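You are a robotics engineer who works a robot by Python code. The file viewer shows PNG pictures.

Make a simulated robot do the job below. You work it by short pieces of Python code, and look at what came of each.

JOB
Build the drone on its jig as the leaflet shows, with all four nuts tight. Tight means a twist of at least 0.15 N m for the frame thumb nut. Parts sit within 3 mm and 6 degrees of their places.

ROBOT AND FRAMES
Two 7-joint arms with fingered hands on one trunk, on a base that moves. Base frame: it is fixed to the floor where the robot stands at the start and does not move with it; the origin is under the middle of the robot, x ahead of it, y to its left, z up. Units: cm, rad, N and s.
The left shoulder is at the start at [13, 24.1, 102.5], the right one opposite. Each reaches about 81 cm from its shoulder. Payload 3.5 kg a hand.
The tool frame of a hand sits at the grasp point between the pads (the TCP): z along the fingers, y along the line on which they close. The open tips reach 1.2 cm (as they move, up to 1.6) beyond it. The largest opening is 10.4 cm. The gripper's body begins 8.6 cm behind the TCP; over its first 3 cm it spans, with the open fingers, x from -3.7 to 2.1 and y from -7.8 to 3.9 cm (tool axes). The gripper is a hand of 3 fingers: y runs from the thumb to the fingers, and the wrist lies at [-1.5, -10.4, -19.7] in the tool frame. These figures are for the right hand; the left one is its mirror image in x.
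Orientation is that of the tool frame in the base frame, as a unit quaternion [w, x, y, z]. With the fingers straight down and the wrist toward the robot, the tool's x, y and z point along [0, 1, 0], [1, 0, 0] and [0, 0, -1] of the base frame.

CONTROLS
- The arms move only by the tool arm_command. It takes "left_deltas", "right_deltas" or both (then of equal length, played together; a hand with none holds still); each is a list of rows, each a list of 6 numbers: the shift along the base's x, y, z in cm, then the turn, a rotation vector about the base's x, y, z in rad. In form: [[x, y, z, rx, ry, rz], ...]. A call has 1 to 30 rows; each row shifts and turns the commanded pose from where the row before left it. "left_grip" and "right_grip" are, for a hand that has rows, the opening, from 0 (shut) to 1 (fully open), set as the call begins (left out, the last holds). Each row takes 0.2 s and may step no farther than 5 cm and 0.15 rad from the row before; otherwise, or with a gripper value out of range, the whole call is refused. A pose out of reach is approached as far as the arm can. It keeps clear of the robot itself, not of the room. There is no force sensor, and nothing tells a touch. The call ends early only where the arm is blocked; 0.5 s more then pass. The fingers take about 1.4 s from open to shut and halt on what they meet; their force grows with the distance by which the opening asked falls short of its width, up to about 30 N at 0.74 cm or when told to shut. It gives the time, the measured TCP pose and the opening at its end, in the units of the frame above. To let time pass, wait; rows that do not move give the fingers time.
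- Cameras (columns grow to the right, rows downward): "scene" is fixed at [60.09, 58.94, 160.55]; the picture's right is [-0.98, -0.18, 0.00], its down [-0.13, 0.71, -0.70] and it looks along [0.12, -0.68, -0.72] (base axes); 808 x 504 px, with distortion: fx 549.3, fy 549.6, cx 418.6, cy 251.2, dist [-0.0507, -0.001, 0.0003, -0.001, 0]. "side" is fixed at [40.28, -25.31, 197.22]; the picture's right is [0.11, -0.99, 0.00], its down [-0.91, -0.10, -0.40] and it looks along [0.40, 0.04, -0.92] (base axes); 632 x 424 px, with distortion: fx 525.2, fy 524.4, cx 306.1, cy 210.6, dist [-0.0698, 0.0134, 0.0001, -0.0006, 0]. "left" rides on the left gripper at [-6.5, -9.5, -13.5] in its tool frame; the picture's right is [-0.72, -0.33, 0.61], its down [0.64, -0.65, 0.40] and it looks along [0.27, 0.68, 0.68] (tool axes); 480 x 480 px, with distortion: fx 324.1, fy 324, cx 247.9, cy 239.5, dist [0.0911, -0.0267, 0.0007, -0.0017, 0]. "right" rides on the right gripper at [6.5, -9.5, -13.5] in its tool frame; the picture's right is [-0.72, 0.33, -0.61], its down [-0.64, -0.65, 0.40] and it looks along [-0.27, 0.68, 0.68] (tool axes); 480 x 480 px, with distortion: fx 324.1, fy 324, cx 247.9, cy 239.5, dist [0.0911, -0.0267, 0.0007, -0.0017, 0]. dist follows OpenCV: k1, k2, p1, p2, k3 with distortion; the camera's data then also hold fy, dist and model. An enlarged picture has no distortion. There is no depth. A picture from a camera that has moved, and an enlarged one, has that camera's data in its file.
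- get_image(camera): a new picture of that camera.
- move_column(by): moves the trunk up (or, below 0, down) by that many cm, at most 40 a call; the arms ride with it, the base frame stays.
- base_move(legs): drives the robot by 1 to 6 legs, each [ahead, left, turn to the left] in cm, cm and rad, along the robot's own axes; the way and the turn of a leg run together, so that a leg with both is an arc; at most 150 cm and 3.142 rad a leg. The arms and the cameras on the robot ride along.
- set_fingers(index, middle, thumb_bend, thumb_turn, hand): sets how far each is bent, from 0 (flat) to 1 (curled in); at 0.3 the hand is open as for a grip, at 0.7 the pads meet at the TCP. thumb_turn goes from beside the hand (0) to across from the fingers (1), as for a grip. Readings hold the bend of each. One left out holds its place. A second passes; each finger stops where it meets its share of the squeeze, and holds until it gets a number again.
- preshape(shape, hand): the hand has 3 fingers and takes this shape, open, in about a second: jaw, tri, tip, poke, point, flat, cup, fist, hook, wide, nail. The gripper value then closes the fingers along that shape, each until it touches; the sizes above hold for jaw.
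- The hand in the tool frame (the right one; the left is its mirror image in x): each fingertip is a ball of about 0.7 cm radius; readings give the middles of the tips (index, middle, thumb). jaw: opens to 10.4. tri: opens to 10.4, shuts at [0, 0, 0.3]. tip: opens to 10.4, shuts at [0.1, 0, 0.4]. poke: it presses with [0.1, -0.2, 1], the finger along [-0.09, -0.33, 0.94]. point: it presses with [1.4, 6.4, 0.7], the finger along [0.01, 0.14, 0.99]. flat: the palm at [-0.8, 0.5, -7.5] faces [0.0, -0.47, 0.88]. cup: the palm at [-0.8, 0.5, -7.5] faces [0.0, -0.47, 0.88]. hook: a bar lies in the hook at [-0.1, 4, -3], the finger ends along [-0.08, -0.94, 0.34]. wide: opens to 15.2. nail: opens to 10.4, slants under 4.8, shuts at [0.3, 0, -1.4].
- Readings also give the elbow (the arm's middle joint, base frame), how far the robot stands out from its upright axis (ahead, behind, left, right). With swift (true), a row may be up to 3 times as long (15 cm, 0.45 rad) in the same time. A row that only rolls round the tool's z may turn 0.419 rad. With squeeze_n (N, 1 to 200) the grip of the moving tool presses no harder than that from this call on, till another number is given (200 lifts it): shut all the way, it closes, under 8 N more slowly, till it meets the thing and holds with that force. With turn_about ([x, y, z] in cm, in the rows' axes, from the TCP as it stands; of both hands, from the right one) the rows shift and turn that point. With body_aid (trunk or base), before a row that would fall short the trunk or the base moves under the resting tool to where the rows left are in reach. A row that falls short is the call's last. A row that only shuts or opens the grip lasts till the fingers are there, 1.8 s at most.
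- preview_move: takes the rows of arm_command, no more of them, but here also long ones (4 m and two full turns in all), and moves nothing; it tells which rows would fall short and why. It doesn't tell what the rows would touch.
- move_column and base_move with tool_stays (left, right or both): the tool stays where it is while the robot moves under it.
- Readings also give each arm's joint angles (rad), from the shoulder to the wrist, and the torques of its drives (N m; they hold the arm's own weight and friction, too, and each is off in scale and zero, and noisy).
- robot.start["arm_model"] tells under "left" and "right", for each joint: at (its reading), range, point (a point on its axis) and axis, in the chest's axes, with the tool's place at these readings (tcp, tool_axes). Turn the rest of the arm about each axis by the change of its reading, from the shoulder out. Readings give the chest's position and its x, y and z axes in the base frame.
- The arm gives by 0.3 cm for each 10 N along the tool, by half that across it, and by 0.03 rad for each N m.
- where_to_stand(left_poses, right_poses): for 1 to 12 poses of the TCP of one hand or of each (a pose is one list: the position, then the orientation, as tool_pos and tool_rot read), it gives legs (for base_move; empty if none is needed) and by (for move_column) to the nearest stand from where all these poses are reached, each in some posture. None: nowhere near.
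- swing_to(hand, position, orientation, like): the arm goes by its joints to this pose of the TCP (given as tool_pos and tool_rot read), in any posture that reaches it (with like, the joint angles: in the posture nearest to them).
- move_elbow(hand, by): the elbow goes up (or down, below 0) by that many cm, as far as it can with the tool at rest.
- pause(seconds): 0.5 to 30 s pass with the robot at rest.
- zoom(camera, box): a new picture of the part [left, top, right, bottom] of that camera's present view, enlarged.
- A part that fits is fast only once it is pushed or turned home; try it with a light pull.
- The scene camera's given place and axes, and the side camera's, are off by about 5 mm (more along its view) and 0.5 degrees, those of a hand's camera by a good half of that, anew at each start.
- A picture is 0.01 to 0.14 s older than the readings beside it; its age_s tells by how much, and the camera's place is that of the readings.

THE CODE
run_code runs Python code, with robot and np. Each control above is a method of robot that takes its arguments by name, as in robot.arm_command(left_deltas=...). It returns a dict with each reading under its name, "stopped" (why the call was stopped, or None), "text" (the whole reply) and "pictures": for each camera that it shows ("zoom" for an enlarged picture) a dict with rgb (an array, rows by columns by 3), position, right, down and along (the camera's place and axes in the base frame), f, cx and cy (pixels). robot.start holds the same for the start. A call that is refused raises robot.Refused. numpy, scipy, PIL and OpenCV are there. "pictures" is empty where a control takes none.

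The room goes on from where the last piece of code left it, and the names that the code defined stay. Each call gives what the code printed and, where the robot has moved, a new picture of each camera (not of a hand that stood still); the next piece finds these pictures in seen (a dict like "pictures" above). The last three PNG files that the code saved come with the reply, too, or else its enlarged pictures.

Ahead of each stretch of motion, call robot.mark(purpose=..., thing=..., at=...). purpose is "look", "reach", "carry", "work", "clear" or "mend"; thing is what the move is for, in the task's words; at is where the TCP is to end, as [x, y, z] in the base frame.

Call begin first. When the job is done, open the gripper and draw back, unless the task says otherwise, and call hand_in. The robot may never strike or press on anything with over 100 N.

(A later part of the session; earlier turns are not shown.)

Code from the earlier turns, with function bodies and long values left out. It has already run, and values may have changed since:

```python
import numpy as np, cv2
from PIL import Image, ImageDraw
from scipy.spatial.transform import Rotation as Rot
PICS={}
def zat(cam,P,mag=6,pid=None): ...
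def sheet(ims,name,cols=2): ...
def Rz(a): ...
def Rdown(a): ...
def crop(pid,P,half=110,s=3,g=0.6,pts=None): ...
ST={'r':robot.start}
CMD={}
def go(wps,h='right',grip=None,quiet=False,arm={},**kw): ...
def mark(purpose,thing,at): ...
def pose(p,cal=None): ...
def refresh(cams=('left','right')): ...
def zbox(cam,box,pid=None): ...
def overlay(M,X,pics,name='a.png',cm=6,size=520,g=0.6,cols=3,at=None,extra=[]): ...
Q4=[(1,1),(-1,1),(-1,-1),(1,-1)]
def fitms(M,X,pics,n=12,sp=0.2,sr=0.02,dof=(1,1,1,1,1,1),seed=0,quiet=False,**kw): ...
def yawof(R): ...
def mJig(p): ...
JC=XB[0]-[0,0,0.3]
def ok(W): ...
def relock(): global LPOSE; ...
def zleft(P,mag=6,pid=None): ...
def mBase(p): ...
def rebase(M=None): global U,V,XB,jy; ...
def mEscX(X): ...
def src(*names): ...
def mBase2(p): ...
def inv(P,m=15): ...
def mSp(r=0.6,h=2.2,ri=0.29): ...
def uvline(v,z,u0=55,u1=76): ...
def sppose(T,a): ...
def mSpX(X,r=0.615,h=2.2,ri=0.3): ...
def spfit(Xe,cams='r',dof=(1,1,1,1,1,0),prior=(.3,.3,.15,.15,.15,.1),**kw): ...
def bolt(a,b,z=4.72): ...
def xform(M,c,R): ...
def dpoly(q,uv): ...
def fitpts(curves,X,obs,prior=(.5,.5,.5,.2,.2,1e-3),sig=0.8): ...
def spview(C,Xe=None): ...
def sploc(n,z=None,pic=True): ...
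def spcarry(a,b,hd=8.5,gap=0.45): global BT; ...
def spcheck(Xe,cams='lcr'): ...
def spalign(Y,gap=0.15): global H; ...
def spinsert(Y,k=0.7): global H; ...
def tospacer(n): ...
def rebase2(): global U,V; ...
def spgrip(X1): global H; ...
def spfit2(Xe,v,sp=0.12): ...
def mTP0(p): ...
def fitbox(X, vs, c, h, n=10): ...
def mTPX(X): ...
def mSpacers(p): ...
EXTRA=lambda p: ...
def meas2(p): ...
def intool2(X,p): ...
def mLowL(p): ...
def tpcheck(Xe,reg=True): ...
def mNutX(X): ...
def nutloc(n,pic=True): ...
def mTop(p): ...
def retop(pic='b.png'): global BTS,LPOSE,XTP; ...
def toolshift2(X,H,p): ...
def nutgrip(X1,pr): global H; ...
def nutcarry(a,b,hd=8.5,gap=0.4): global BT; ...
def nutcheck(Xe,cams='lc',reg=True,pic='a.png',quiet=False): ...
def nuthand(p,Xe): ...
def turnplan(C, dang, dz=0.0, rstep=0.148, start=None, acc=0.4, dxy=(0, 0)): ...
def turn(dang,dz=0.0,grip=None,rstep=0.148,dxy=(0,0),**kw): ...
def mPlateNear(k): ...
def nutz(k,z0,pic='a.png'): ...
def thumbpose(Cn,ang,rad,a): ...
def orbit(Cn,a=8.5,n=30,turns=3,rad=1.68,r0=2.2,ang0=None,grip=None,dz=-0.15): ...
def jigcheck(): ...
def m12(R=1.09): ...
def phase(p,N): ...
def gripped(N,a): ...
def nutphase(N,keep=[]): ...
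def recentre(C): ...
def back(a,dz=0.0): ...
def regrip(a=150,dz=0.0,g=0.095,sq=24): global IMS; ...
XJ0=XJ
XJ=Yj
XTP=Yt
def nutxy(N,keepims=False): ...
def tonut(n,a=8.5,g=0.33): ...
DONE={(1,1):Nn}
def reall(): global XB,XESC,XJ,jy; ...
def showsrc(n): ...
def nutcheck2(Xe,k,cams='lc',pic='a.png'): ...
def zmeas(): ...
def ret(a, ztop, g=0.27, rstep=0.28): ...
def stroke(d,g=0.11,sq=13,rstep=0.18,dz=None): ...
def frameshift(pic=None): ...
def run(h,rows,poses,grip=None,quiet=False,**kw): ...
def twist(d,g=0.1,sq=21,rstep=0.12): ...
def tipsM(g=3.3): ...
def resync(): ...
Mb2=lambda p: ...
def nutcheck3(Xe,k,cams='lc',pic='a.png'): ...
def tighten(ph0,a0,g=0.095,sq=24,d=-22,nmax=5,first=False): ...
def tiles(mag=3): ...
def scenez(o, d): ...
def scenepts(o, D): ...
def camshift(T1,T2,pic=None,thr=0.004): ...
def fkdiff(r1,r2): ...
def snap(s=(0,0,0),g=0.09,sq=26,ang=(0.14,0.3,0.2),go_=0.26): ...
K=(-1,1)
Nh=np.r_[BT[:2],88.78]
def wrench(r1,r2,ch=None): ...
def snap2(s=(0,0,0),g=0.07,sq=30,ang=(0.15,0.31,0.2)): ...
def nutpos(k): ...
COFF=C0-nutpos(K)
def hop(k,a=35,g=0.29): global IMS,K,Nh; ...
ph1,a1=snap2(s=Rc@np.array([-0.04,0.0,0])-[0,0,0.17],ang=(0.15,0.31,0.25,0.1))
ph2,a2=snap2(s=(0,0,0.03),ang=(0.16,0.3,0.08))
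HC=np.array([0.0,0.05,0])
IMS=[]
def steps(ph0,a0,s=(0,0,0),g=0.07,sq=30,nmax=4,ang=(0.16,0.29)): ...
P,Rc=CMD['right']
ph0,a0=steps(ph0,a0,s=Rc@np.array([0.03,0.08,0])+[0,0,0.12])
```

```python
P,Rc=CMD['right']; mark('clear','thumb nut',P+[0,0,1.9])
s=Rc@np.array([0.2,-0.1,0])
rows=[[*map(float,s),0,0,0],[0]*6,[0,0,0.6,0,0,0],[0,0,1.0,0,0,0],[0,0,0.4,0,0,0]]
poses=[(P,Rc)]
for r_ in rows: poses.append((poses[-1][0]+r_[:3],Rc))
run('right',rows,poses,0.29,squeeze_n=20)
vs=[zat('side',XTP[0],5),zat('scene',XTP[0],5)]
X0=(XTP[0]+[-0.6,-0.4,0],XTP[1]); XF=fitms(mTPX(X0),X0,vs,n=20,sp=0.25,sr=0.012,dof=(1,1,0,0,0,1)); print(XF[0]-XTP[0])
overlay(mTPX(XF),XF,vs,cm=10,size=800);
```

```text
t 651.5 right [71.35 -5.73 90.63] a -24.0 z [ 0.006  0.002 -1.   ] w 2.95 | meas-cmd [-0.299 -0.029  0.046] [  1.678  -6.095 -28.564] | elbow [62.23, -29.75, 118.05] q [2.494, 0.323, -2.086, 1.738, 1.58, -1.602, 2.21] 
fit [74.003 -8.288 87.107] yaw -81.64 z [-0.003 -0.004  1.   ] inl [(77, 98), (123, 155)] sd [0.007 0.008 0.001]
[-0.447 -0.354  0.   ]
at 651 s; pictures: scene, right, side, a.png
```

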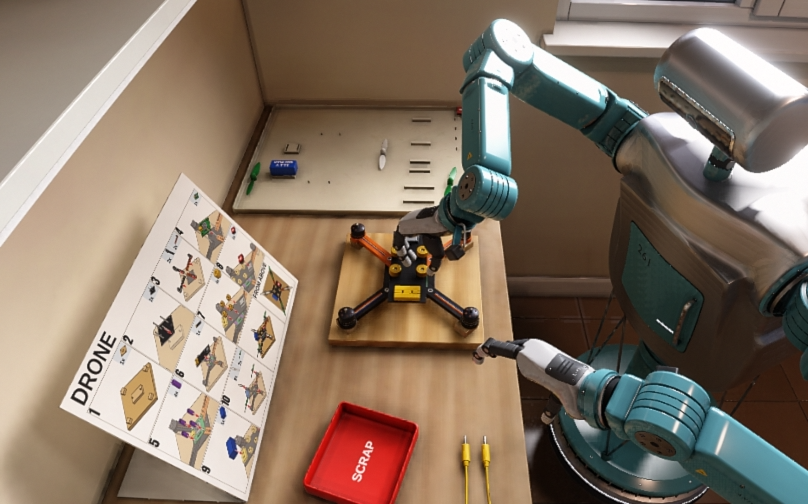

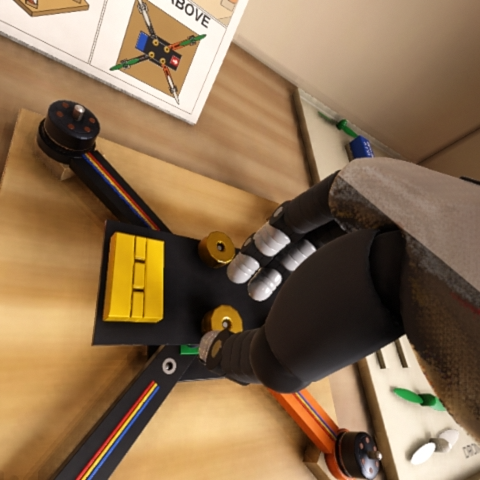

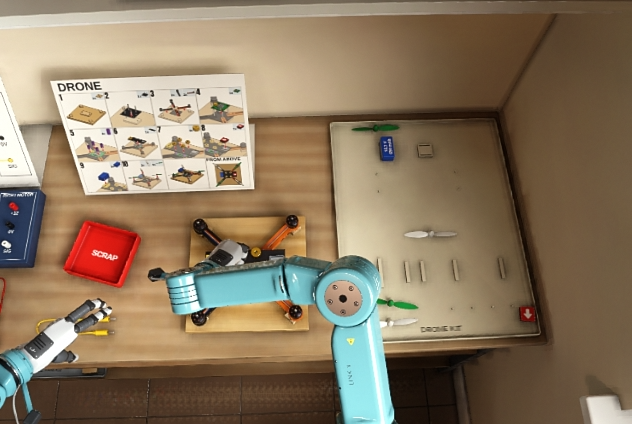

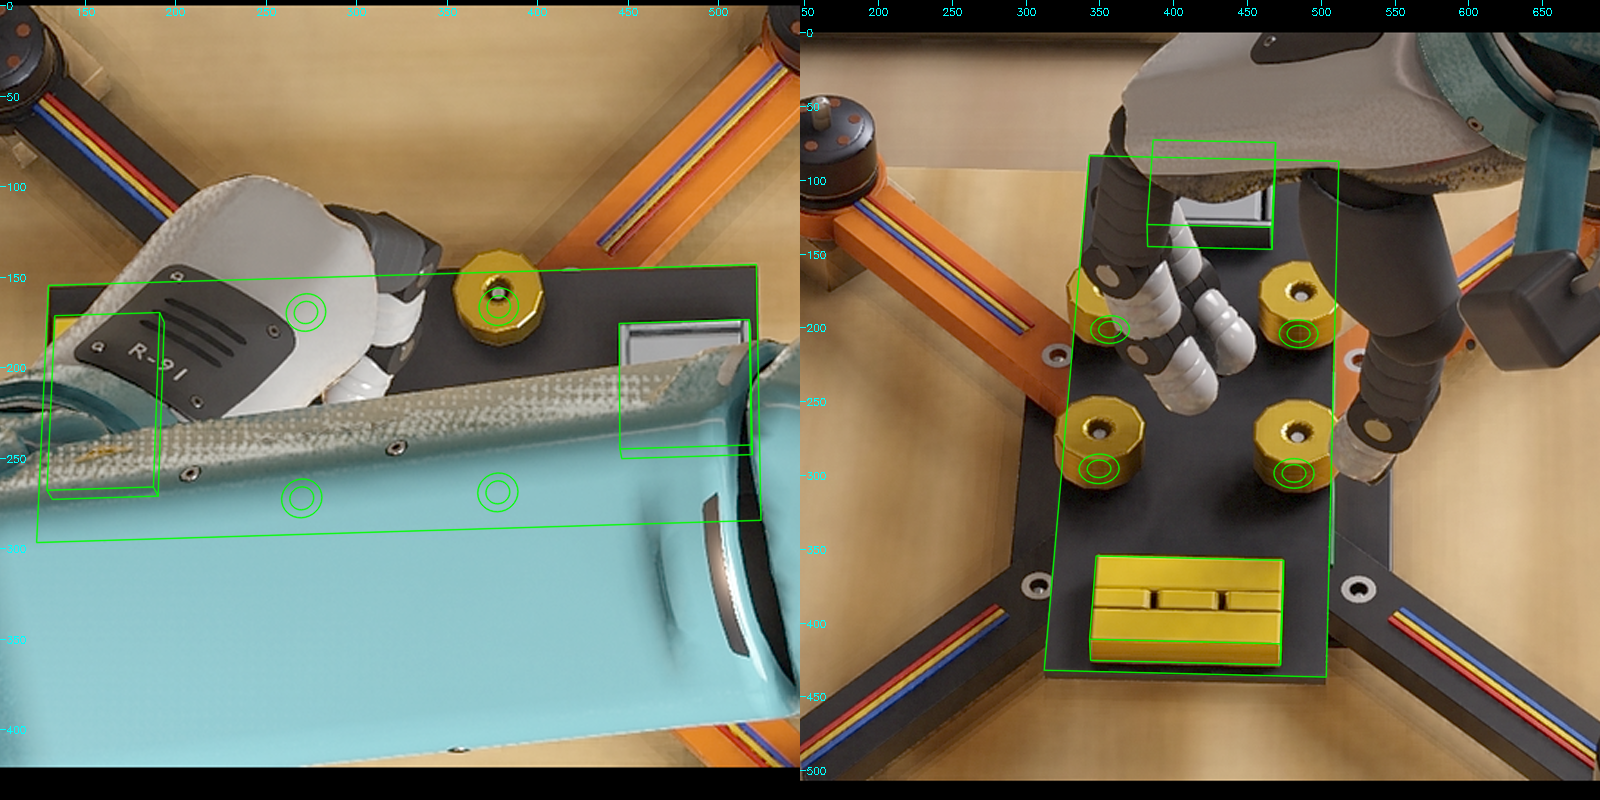

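```python
XTP=XF; XJ=(XJ[0]+[-0.45,-0.35,0],Rz(1.0)@XJ[1])
def hop2(k,a=35,g=0.29,z=0.06):
    global K,Nh,IMS
    K=k; Nh=nutpos(k); P,Rc=CMD['right']; Rg=Rdown(a); Pg=Nh+COFF-Rg@np.array([-0.03,0.05,0])+[0,0,z]
    mark('reach','thumb nut',Pg)
    W=([(P+[0,0,1.9],None)] if P[2]<89.5 else [])+[(Pg+[0,0,1.9],Rg),(Pg,Rg)]
    if ok(W): go(W,grip=g,blend=0.5,step=2.5,rstep=0.145)
    IMS=[]; r=nutphase(Nh); print(zmeas()); sheet(IMS,'b.png'); return r
COFF=np.array([0.03,-0.03,-0.05])
ph0,a0=hop2((1,-1),a=45)
```

```text
12 rows: every row is in reach
elbow min z 106 max u 57 end [ 65. -48. 106.] min margins [0.49 0.77 0.52 0.39 1.33 0.4  0.85] q end [ 2.11  1.   -1.62  2.12  1.23 -1.22  0.95]
t 654.0 right [ 71.75 -11.27  88.49] a 43.3 z [ 0.  0. -1.] w 2.95 | meas-cmd [-0.156 -0.12   0.01 ] [  0.      0.    -29.114] | elbow [63.36, -46.74, 113.28] q [2.522, 0.923, -2.136, 2.131, 1.293, -0.976, 1.086] 
  a 43.2 phase 23 in-hand 9.8 tool [-0.011 -0.028 -0.161]
88.39975943638026
at 654 s; pictures: scene, right, side, b.png
```

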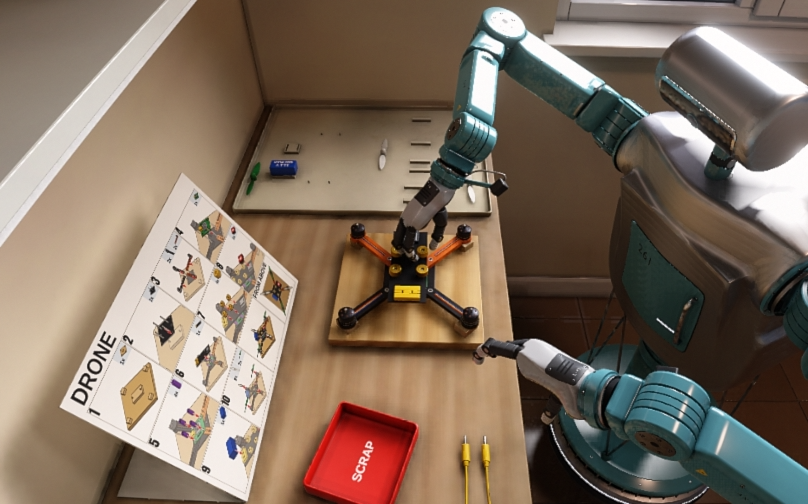

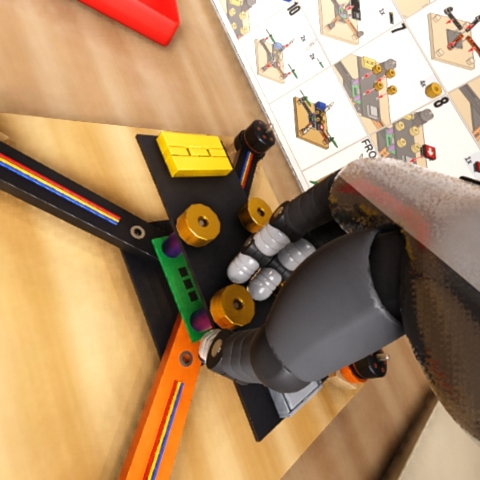

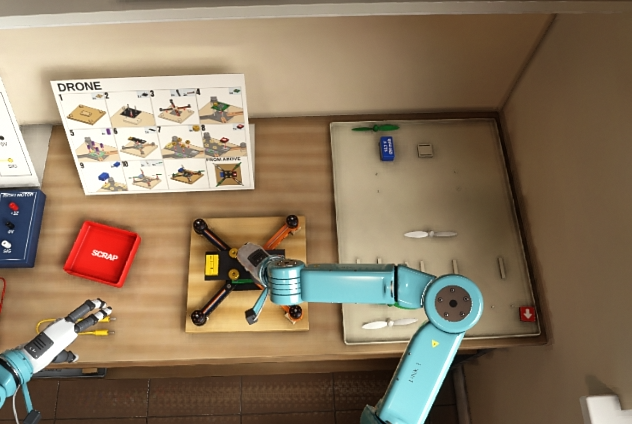

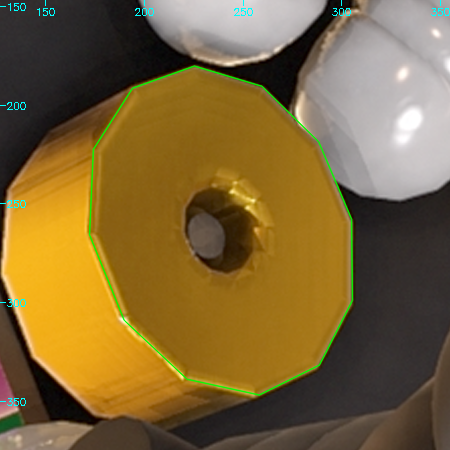

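```python
mark('work','thumb nut',CMD['right'][0])
P,Rc=CMD['right']
ph1,a1=snap2(s=Rc@np.array([-0.02,-0.03,0])+[0,0,0.04],ang=(0.15,0.31,0.25,0.06)); print('advance',(ph0-ph1)%30,'of',a0-a1); sheet(IMS,'b.png',3); frameshift();
```

```text
t 656.4 right [ 71.64 -11.09  88.45] a -0.8 z [ 0.  0. -1.] w 1.25 | meas-cmd [-0.244  0.061 -0.07 ] [  0.      0.    -29.542] | elbow [63.77, -38.98, 116.15] q [2.519, 0.646, -2.11, 2.084, 1.321, -1.429, 1.943] 
   tips [[0.78, 1.04, 0.26], [-1.12, 1.3, 0.25], [-0.55, -1.12, 0.07]] [13.19, 0.3, 4.69, -2.77, -0.76, -1.15, 0.08]
  a -0.9 phase 8 in-hand 8.9 tool [-0.2    0.246 -0.044]
t 657.6 right [ 71.84 -11.17  88.63] a -1.0 z [-0.001  0.001 -1.   ] w 2.86 | meas-cmd [-0.044 -0.019  0.11 ] [  1.404   1.425 -32.371] | elbow [64.22, -39.23, 116.15] q [2.522, 0.649, -2.11, 2.084, 1.325, -1.431, 1.939] 
  tips [[0.79, 2.1, 0.37], [-1.09, 1.96, 0.23], [0.0, -2.08, 0.19]] [0.6, 0.6, 0.58, 1.0]
hand moved [ 0.039 -0.184  0.135] cm turned [ 0.336 -0.764 -0.241] mrad  sd [0.05  0.065 0.057] n 20769 median px 0.17
  a -1.0 phase 7 in-hand 8.0 tool [0.047 0.046 0.04 ]
t 656.4 force on hand (tool) [ 3.8 -1.1  4.3] Tz 0.19 +- 0.08 res [ 0.7  0.1 -0.6  0.2  0.   0.2  0.1] dtau [ 2.02  1.28 -0.3  -0.83 -0.27 -1.06  0.08] tips [[0.78, 1.04, 0.26], [-1.12, 1.3, 0.25], [-0.55, -1.12, 0.07]]
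advance 16.0 of 44.246444626060985
top shift [ 0.065 -0.012  0.   ] -0.43
left cam shift [ 0.101 -0.088  0.   ] -0.39
at 658 s; pictures: scene, right, side, b.png
```

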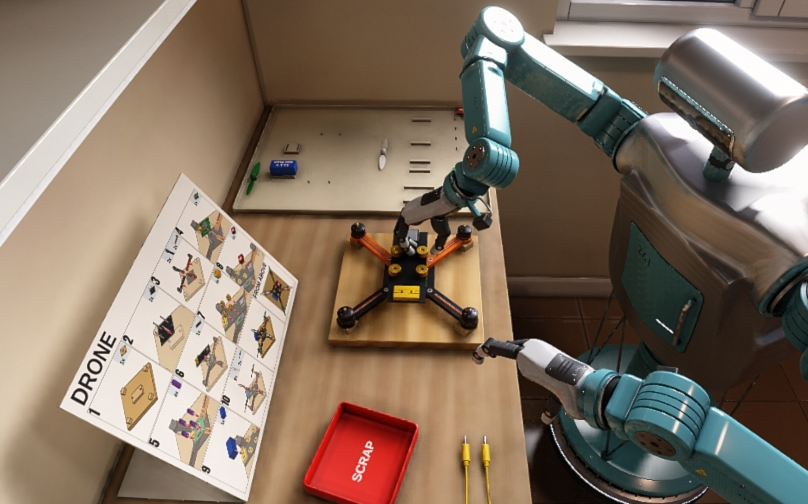

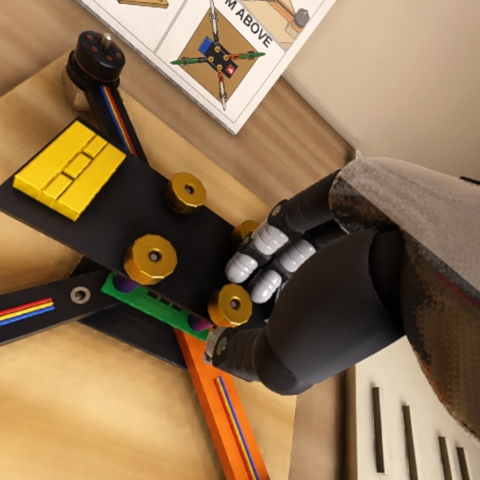

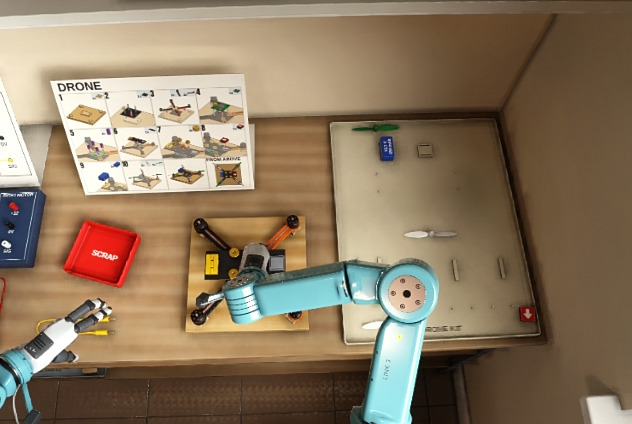

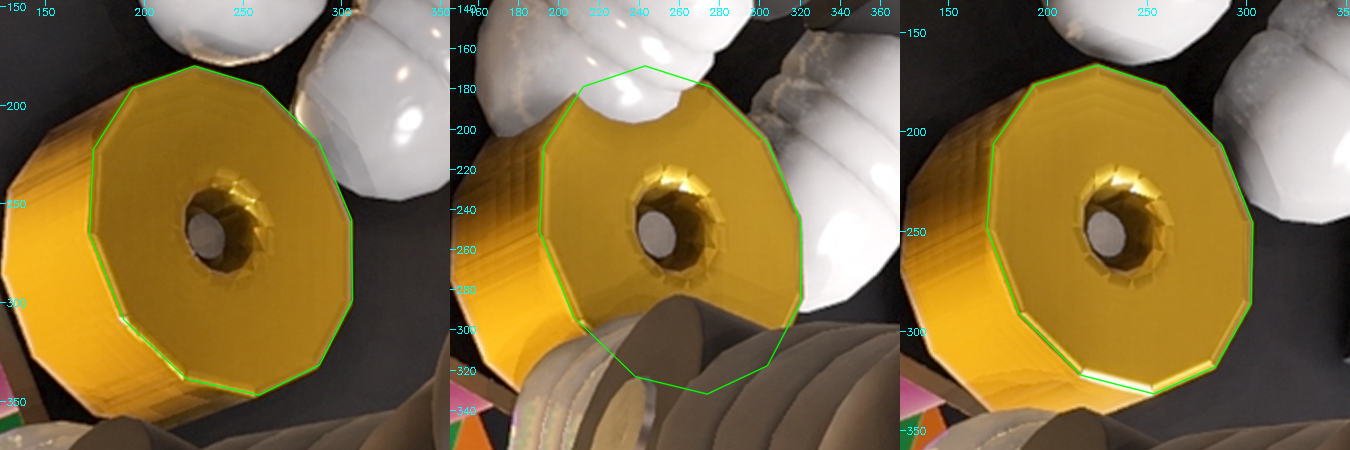

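```python
XF=frameshift()
ph0,a0=hop2((1,1),a=50)
```

```text
top shift [ 0.066 -0.012  0.   ] -0.43
left cam shift [ 0.099 -0.086  0.   ] -0.39
10 rows: every row is in reach
elbow min z 106 max u 56 end [ 65. -47. 106.] min margins [0.45 1.08 0.51 0.44 1.49 0.55 1.13] q end [ 2.1   0.98 -1.64  1.91  1.33 -1.1   0.68]
t 660.0 right [ 76.41 -10.44  88.4 ] a 48.4 z [-0.001 -0.004 -1.   ] w 3.16 | meas-cmd [-0.277  0.052 -0.096] [ -3.758   1.368 -27.601] | elbow [63.92, -45.96, 112.13] q [2.442, 0.909, -2.1, 1.918, 1.419, -0.888, 0.782] 
  a 48.1 phase 4 in-hand 15.9 tool [-0.081  0.028 -0.163]
88.36145602140378
at 660 s; pictures: scene, right, side, b.png
```

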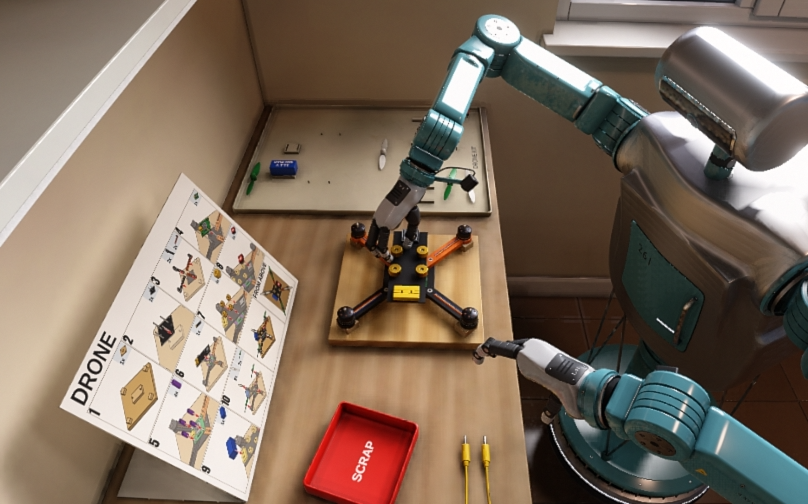

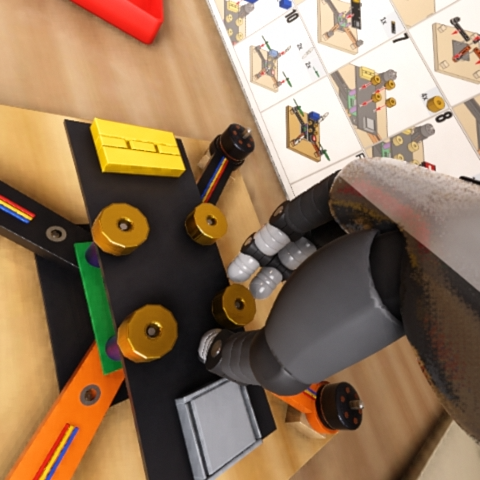

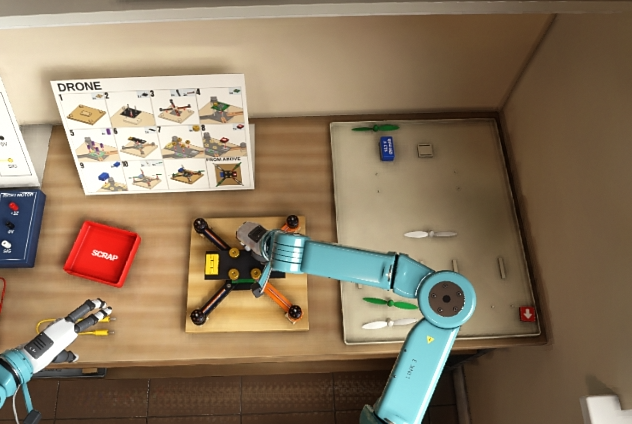

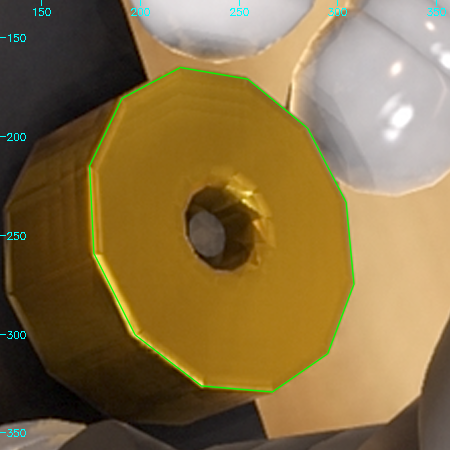

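```python
mark('work','thumb nut',CMD['right'][0])
P,Rc=CMD['right']
ph1,a1=snap2(s=Rc@np.array([-0.08,0.0,0])+[0,0,0.07],ang=(0.15,0.31,0.25,0.06)); print('advance',(ph0-ph1)%30,'of',a0-a1); sheet(IMS,'b.png',3); frameshift();
```

```text
t 661.9 right [ 76.27 -10.44  88.56] a 4.5 z [ 0.  0. -1.] w 1.29 | meas-cmd [-0.461  0.07  -0.006] [  0.      0.    -24.855] | elbow [64.27, -39.85, 115.07] q [2.452, 0.681, -2.117, 1.934, 1.265, -1.319, 1.721] 
   tips [[0.87, 1.42, 0.43], [-1.23, 1.22, 0.28], [-0.31, -1.2, 0.13]] [13.36, -0.39, 4.73, -3.91, -0.99, -0.96, -0.02]
  a 4.4 phase 16 in-hand 11.6 tool [-0.002  0.205 -0.193]
t 663.2 right [ 76.54 -10.54  88.62] a 4.1 z [ 0.    -0.003 -1.   ] w 2.68 | meas-cmd [-0.191 -0.03   0.054] [ -2.825  -0.145 -30.509] | elbow [64.56, -39.87, 115.21] q [2.454, 0.681, -2.117, 1.929, 1.271, -1.323, 1.716] 
  tips [[0.73, 2.07, 0.42], [-1.05, 2.05, 0.3], [-0.17, -2.22, 0.33]] [0.6, 0.6, 0.6, 1.0]
hand moved [ 0.184 -0.149  0.109] cm turned [-4.071  0.357 -4.657] mrad  sd [0.081 0.096 0.096] n 23052 median px 0.2
  a 4.1 phase 3 in-hand 28.9 tool [ 0.167 -0.    -0.11 ]
t 661.9 force on hand (tool) [ 3.7 -2.8  2.6] Tz 0.07 +- 0.08 res [ 0.4 -0.8 -0.3 -1.7  1.1  0.2 -0.3] dtau [ 1.5   1.16 -0.64 -1.97 -0.49 -0.95 -0.04] tips [[0.87, 1.42, 0.43], [-1.23, 1.22, 0.28], [-0.31, -1.2, 0.13]]
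advance 1.0 of 43.95885371765743
top shift [ 0.066 -0.003  0.   ] -0.49
left cam shift [ 0.114 -0.094  0.   ] -0.36
at 663 s; pictures: scene, right, side, b.png
```

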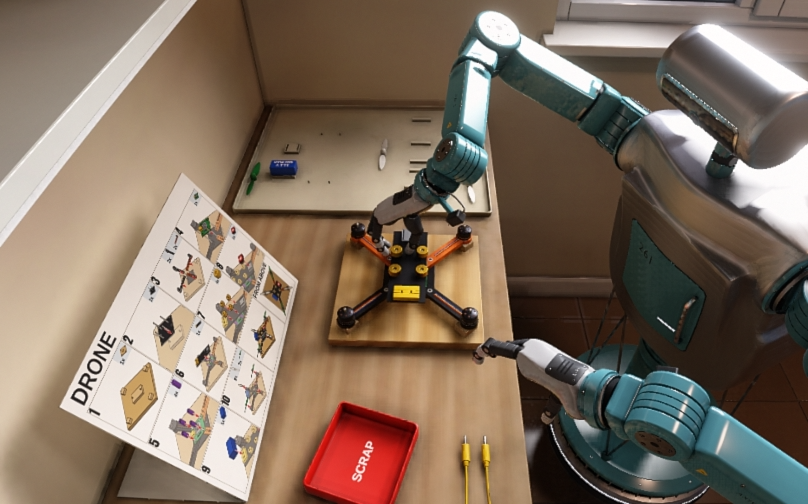

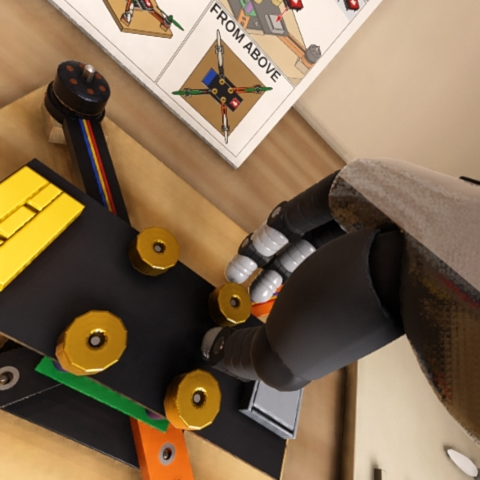

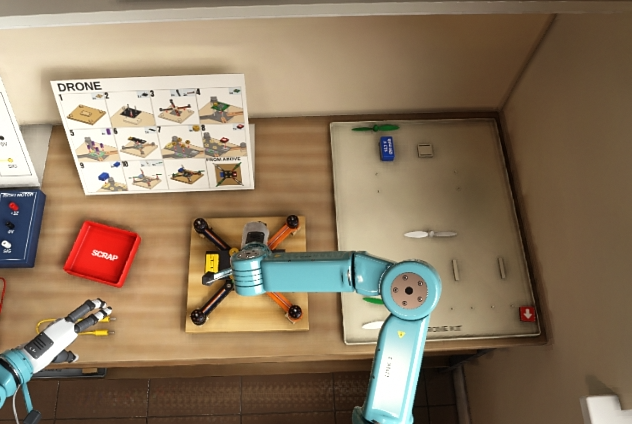

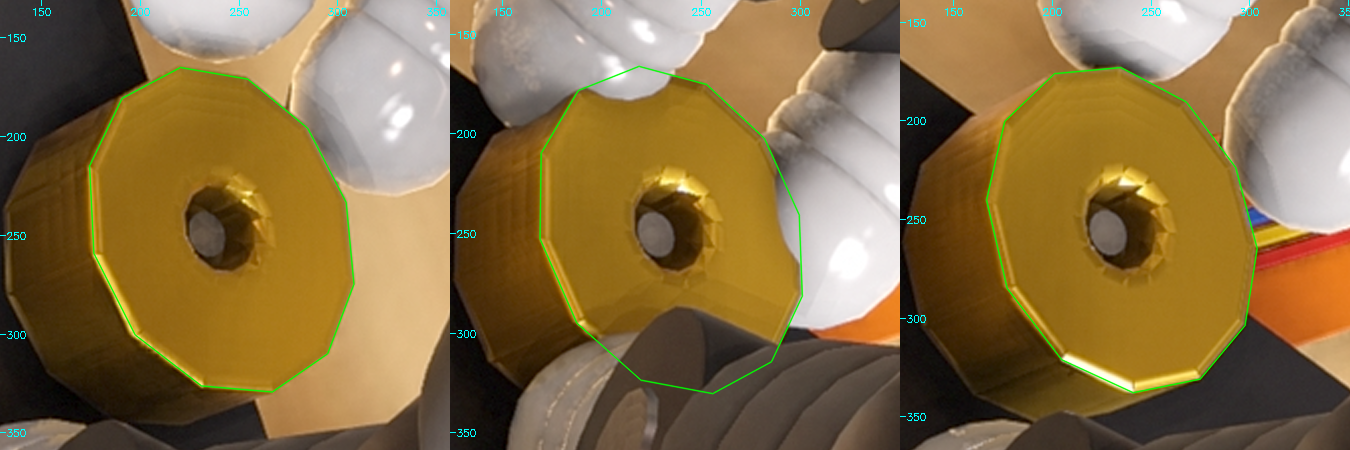

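```python
IMS=IMS[-1:]; P,Rc=CMD['right']
ph2,a2=snap2(s=Rc@np.array([0.14,-0.03,0]),ang=(0.15,0.31,0.2)); print('advance',(ph1-ph2)%30,'of',a1-a2); sheet(IMS,'b.png',3); frameshift();
```

```text
t 664.9 right [ 76.51 -10.35  88.62] a -33.7 z [-0.002 -0.001 -1.   ] w 1.34 | meas-cmd [-0.184 -0.008  0.054] [ -0.97    1.748 -30.724] | elbow [64.33, -32.67, 115.3] q [2.386, 0.45, -2.093, 1.672, 1.489, -1.655, 2.217] 
   tips [[0.79, 1.28, 0.25], [-1.1, 1.27, 0.29], [-0.67, -1.41, 0.27]] [13.83, 0.32, 4.54, -2.48, -0.22, -1.21, 0.1]
  a -33.8 phase 26 in-hand 29.8 tool [-0.194  0.046  0.036]
t 666.4 right [ 76.45 -10.42  88.59] a -33.5 z [ 0.    -0.004 -1.   ] w 2.67 | meas-cmd [-0.244 -0.078  0.024] [ -4.468  -0.193 -28.017] | elbow [64.38, -32.63, 115.44] q [2.388, 0.452, -2.093, 1.676, 1.489, -1.656, 2.213] 
  tips [[0.65, 1.99, 0.36], [-1.12, 1.95, 0.34], [-0.02, -2.08, 0.28]] [0.6, 0.6, 0.6, 1.0]
hand moved [-0.065 -0.128  0.088] cm turned [-2.17   0.159 -2.2  ] mrad  sd [0.05  0.038 0.048] n 23401 median px 0.22
  a -33.8 phase 27 in-hand 0.8 tool [-0.048  0.052  0.151]
t 664.9 force on hand (tool) [ 3.4 -0.7  2.6] Tz 0.22 +- 0.08 res [-0.4 -0.2  0.3 -0.6  0.1 -0.1 -0.1] dtau [ 0.62  0.81 -0.2  -0.31  0.21 -0.95  0.08] tips [[0.79, 1.28, 0.25], [-1.1, 1.27, 0.29], [-0.67, -1.41, 0.27]]
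advance 6.0 of 37.85330748827294
top shift [ 0.03  -0.009  0.   ] -1.2
left cam shift [ 0.087 -0.12   0.   ] -1.06
at 666 s; pictures: scene, right, side, b.png
```

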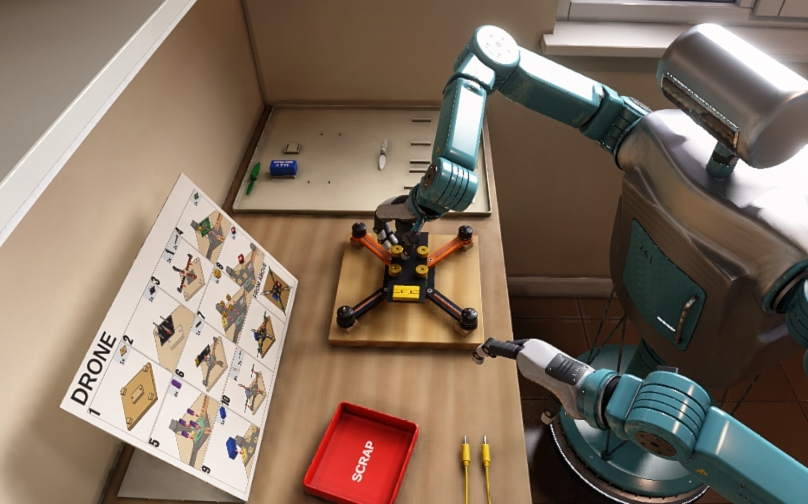

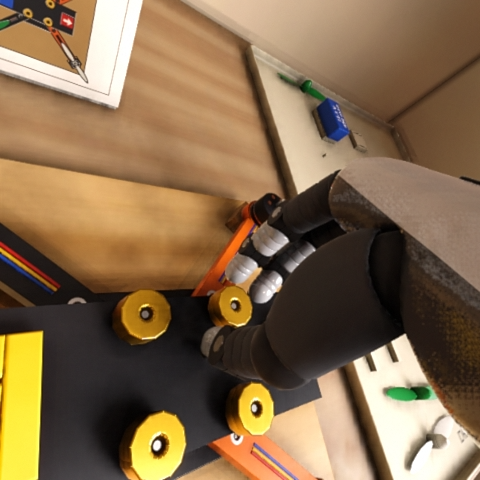

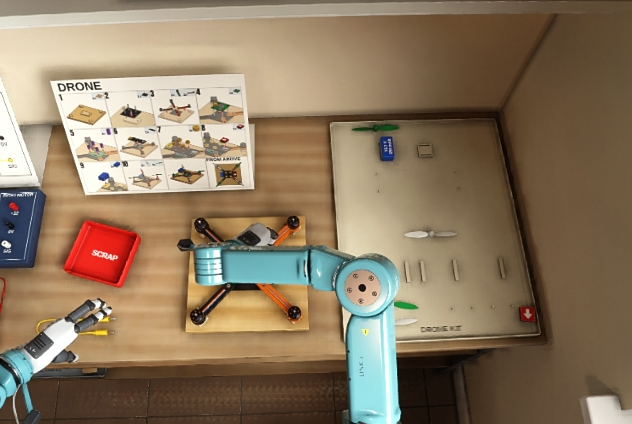

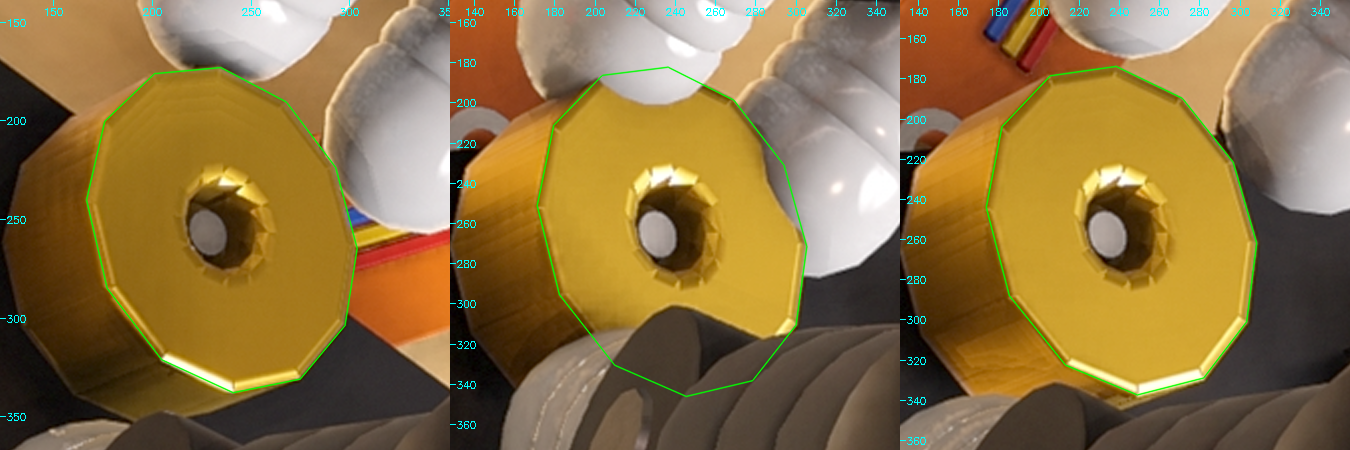

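```python
XF=frameshift(); COFF=np.array([0.08,-0.03,0.02])
ph0,a0=hop2((-1,1),a=30)
```

```text
top shift [ 0.032 -0.009  0.   ] -1.2
left cam shift [ 0.088 -0.121  0.   ] -1.07
12 rows: every row is in reach
elbow min z 107 max u 50 end [ 67. -40. 107.] min margins [0.58 0.88 0.52 0.66 1.4  0.31 0.83] q end [ 2.03  0.75 -1.59  1.86  1.12 -1.35  1.17]
t 669.1 right [75.8  -5.79 88.62] a 28.3 z [ 0.003  0.005 -1.   ] w 3.03 | meas-cmd [-0.276 -0.027  0.037] [  5.194  -2.999 -29.528] | elbow [65.07, -39.42, 113.55] q [2.381, 0.686, -2.037, 1.868, 1.26, -1.103, 1.325] 
  a 28.2 phase 19 in-hand 20.8 tool [-0.012  0.043  0.17 ]
88.64639509557253
at 669 s; pictures: scene, right, side, b.png
```

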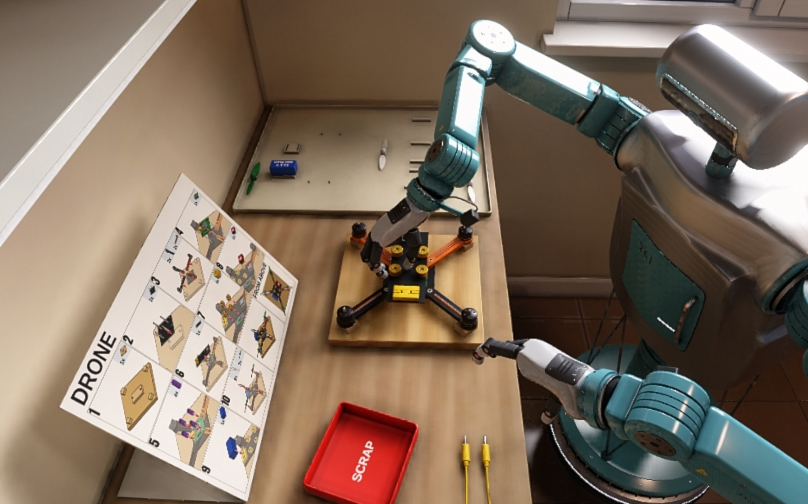

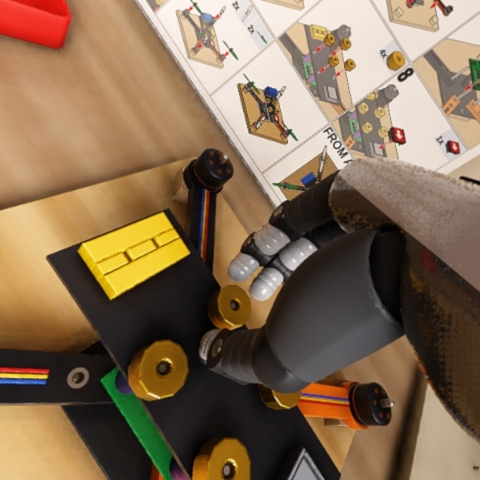

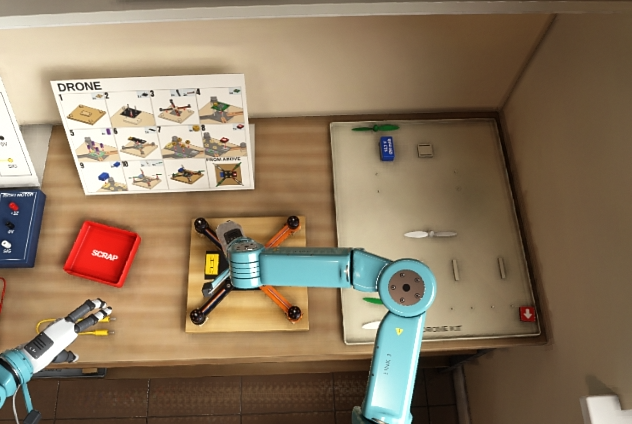

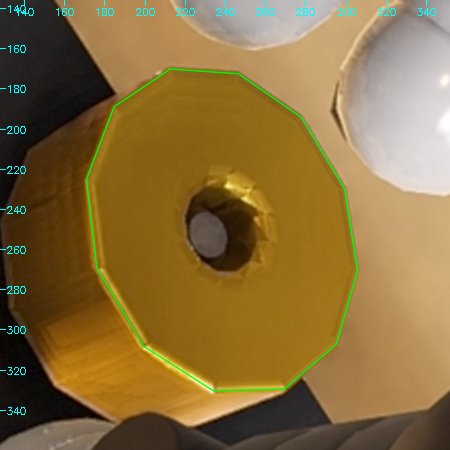

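```python
mark('work','thumb nut',CMD['right'][0])
P,Rc=CMD['right']
ph1,a1=snap2(s=Rc@np.array([0.0,-0.02,0])+[0,0,-0.08],ang=(0.15,0.31,0.25)); print('advance',(ph0-ph1)%30,'of',a0-a1); sheet(IMS,'b.png',3); XF=frameshift();
```

```text
t 671.2 right [76.19 -5.64 88.65] a -11.9 z [ 0.006  0.002 -1.   ] w 0.74 | meas-cmd [0.137 0.098 0.147] [  2.291  -5.898 -20.538] | elbow [64.3, -31.98, 115.67] q [2.407, 0.429, -2.082, 1.707, 1.393, -1.473, 1.96] 
   tips [[0.88, 0.33, 0.15], [-1.05, 1.12, 0.27], [0.03, 0.95, -0.64]] [12.81, -1.09, 5.57, 0.3, 0.93, -0.12, -0.05]
  a -12.0 phase 16 in-hand 28.0 tool [-0.268 -0.394 -0.09 ]
t 672.7 right [75.75 -5.75 88.51] a -12.3 z [-0.003  0.    -1.   ] w 2.76 | meas-cmd [-0.303 -0.012  0.007] [  0.263   2.816 -28.978] | elbow [64.3, -31.98, 115.67] q [2.407, 0.428, -2.08, 1.71, 1.403, -1.48, 1.967] 
  tips [[0.74, 2.05, 0.34], [-1.05, 1.96, 0.32], [0.01, -2.4, 0.32]] [0.6, 0.6, 0.58, 1.0]
hand moved [-0.452 -0.239 -0.038] cm turned [-0.615 -7.496  6.978] mrad  sd [3.512 5.139 2.766] n 25781 median px 4.06
  a -12.4 phase 12 in-hand 24.4 tool [-0.132  0.331 -0.162]
t 671.2 force on hand (tool) [3.  7.6 0.2] Tz 0.09 +- 0.08 res [ 0.5  0.7 -0.4  2.1 -0.8  0.1  0.4] dtau [-0.67 -1.03  0.64  2.88  1.43  0.   -0.07] tips [[0.88, 0.33, 0.15], [-1.05, 1.12, 0.27], [0.03, 0.95, -0.64]]
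advance 7.0 of 40.525058006125455
top shift [-0.227 -0.021  0.   ] 0.08
left cam shift [-0.358  0.001  0.   ] -0.71
at 673 s; pictures: scene, right, side, b.png
```

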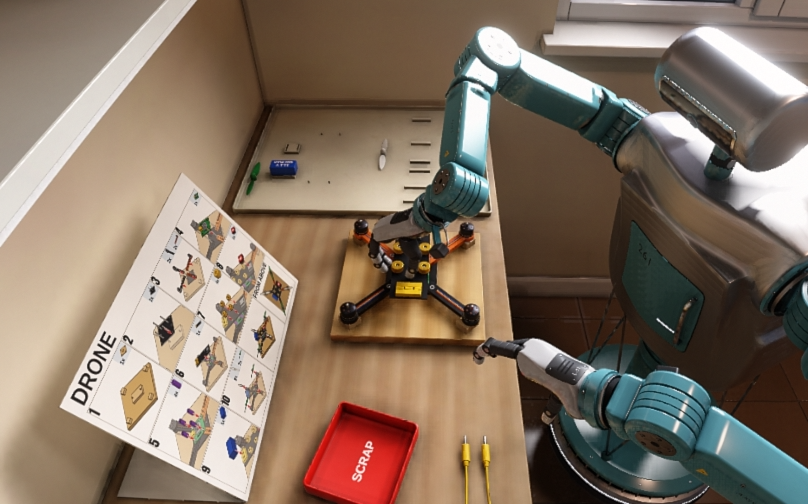

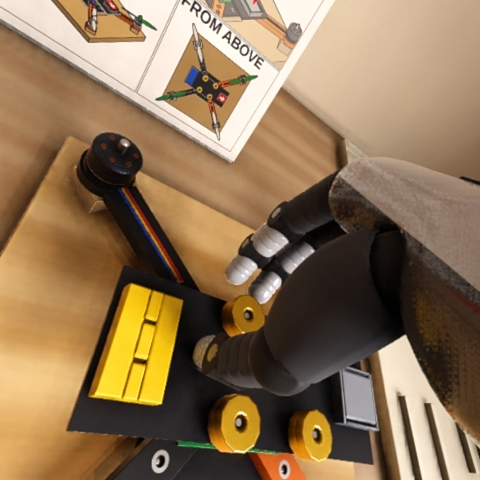

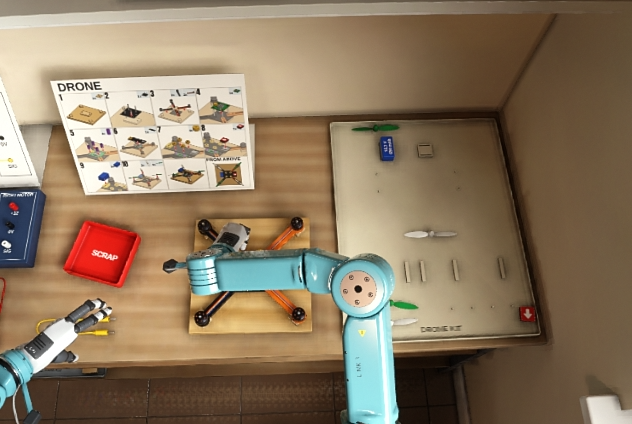

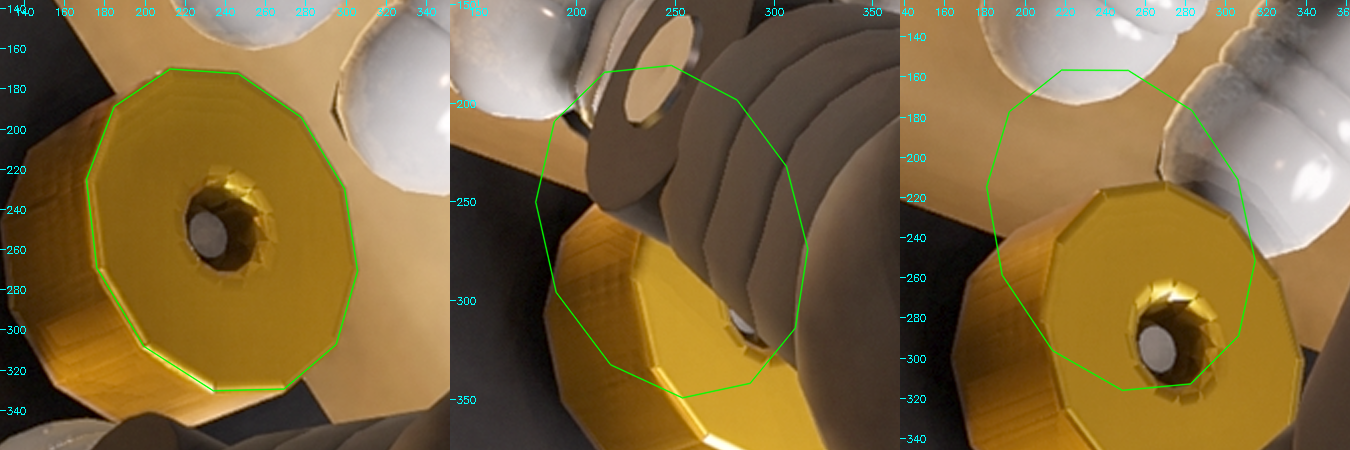

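```python
vs=[zat('side',XTP[0],5),zat('scene',XTP[0],5)]
X0=(XTP[0]+[-0.3,-0.8,0],XTP[1]); XF=fitms(mTPX(X0),X0,vs,n=30,sp=0.3,sr=0.015,dof=(1,1,0,0,0,1)); print(XF[0]-XTP[0])
overlay(mTPX(XF),XF,vs,cm=10,size=800)
X0=(XJ[0]+XF[0]-XTP[0],XJ[1]); vj=[zat('side',JC,2.5),zat('scene',JC,3)]; XJn=fitms(mJig,X0,vj,dof=(1,1,0,0,0,1),n=20,sp=0.2,sr=0.01); print('jig total',XJn[0]-XJ0[0],yawof(XJn[1])-yawof(XJ0[1]))
Nh=nutpos(K); IMS=[]; ph1,a1=nutphase(Nh); sheet(IMS,'b.png')
```

```text
fit [73.784 -9.19  87.107] yaw -82.49 z [-0.003 -0.004  1.   ] inl [(58, 77), (111, 142)] sd [0.008 0.009 0.001]
[-0.219 -0.901  0.   ]
fit [73.552 -9.221 83.241] yaw -82.17 z [0. 0. 1.] inl [(110, 141), (150, 181)] sd [0.01  0.013 0.001]
jig total [-1.448 -1.711  0.   ] -0.8874171316477373
  a -12.4 phase 16 in-hand 28.4 tool [-0.798 -0.093 -0.161]
at 673 s; pictures: a.png, b.png
```

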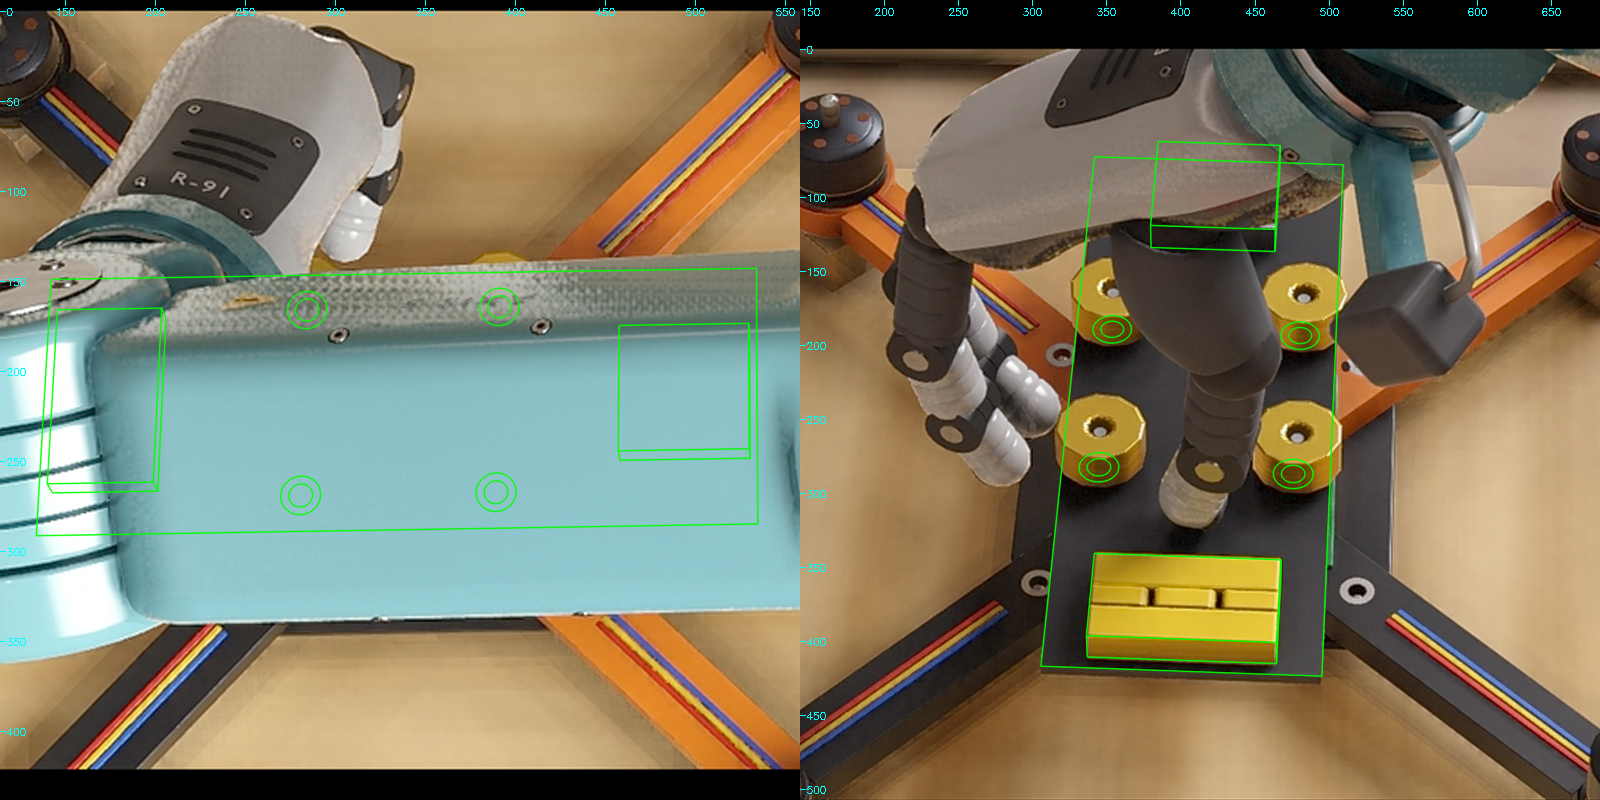

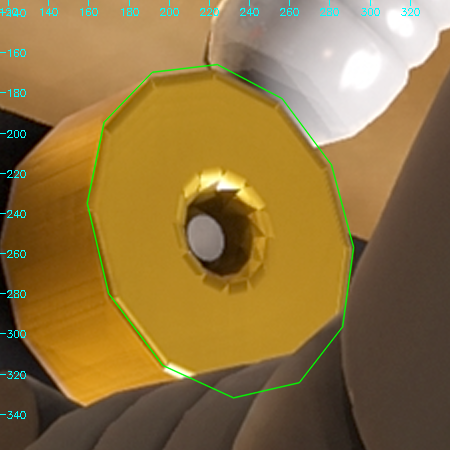

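```python
XTP=XF; XJ=XJn
for k in Q4: DONE[k]=nutpos(k)
Pfc=np.array([71.2,-72.1,81.7])
ps=[zat('side',Pfc,6),zat('scene',Pfc,6)]
ims=[crop(p,Pfc,int(5*p['f']/np.linalg.norm(Pfc-pose(p)[0])),700/2/int(5*p['f']/np.linalg.norm(Pfc-pose(p)[0])),0.6) for p in ps]; sheet(ims,'a.png')
print([k for k in PICS if k[:2] in('S_','C_')])
refresh(('right',)); p=zbox('right',[60,0,340,170]); Image.fromarray(p['rgb']).resize((p['rgb'].shape[1]*2,p['rgb'].shape[0]*2),Image.BICUBIC).save('b.png')
p=zbox('side',[150,125,256,196]); Image.fromarray(p['rgb']).resize((p['rgb'].shape[1]*2,p['rgb'].shape[0]*2),Image.BICUBIC).save('c.png')
```

```text
['S_bp', 'C_bp', 'S_esc', 'C_esc', 'S_bat', 'C_bat', 'S_tp', 'C_tp', 'S_fc', 'C_fc', 'S_sp4', 'C_sp4', 'S_G1', 'C_G1', 'S_W1', 'C_W1', 'S_G2', 'C_G2', 'S_W2', 'C_W2', 'S_B1', 'C_B1', 'S_O1', 'C_O1', 'S_B2', 'C_B2', 'S_O2', 'C_O2', 'S_n1', 'C_n1', 'S_n3', 'C_n3', 'S_n4', 'C_n4', 'S_jig', 'C_jig', 'S_tp2', 'C_tp2']
at 673 s; pictures: a.png, b.png, c.png
```

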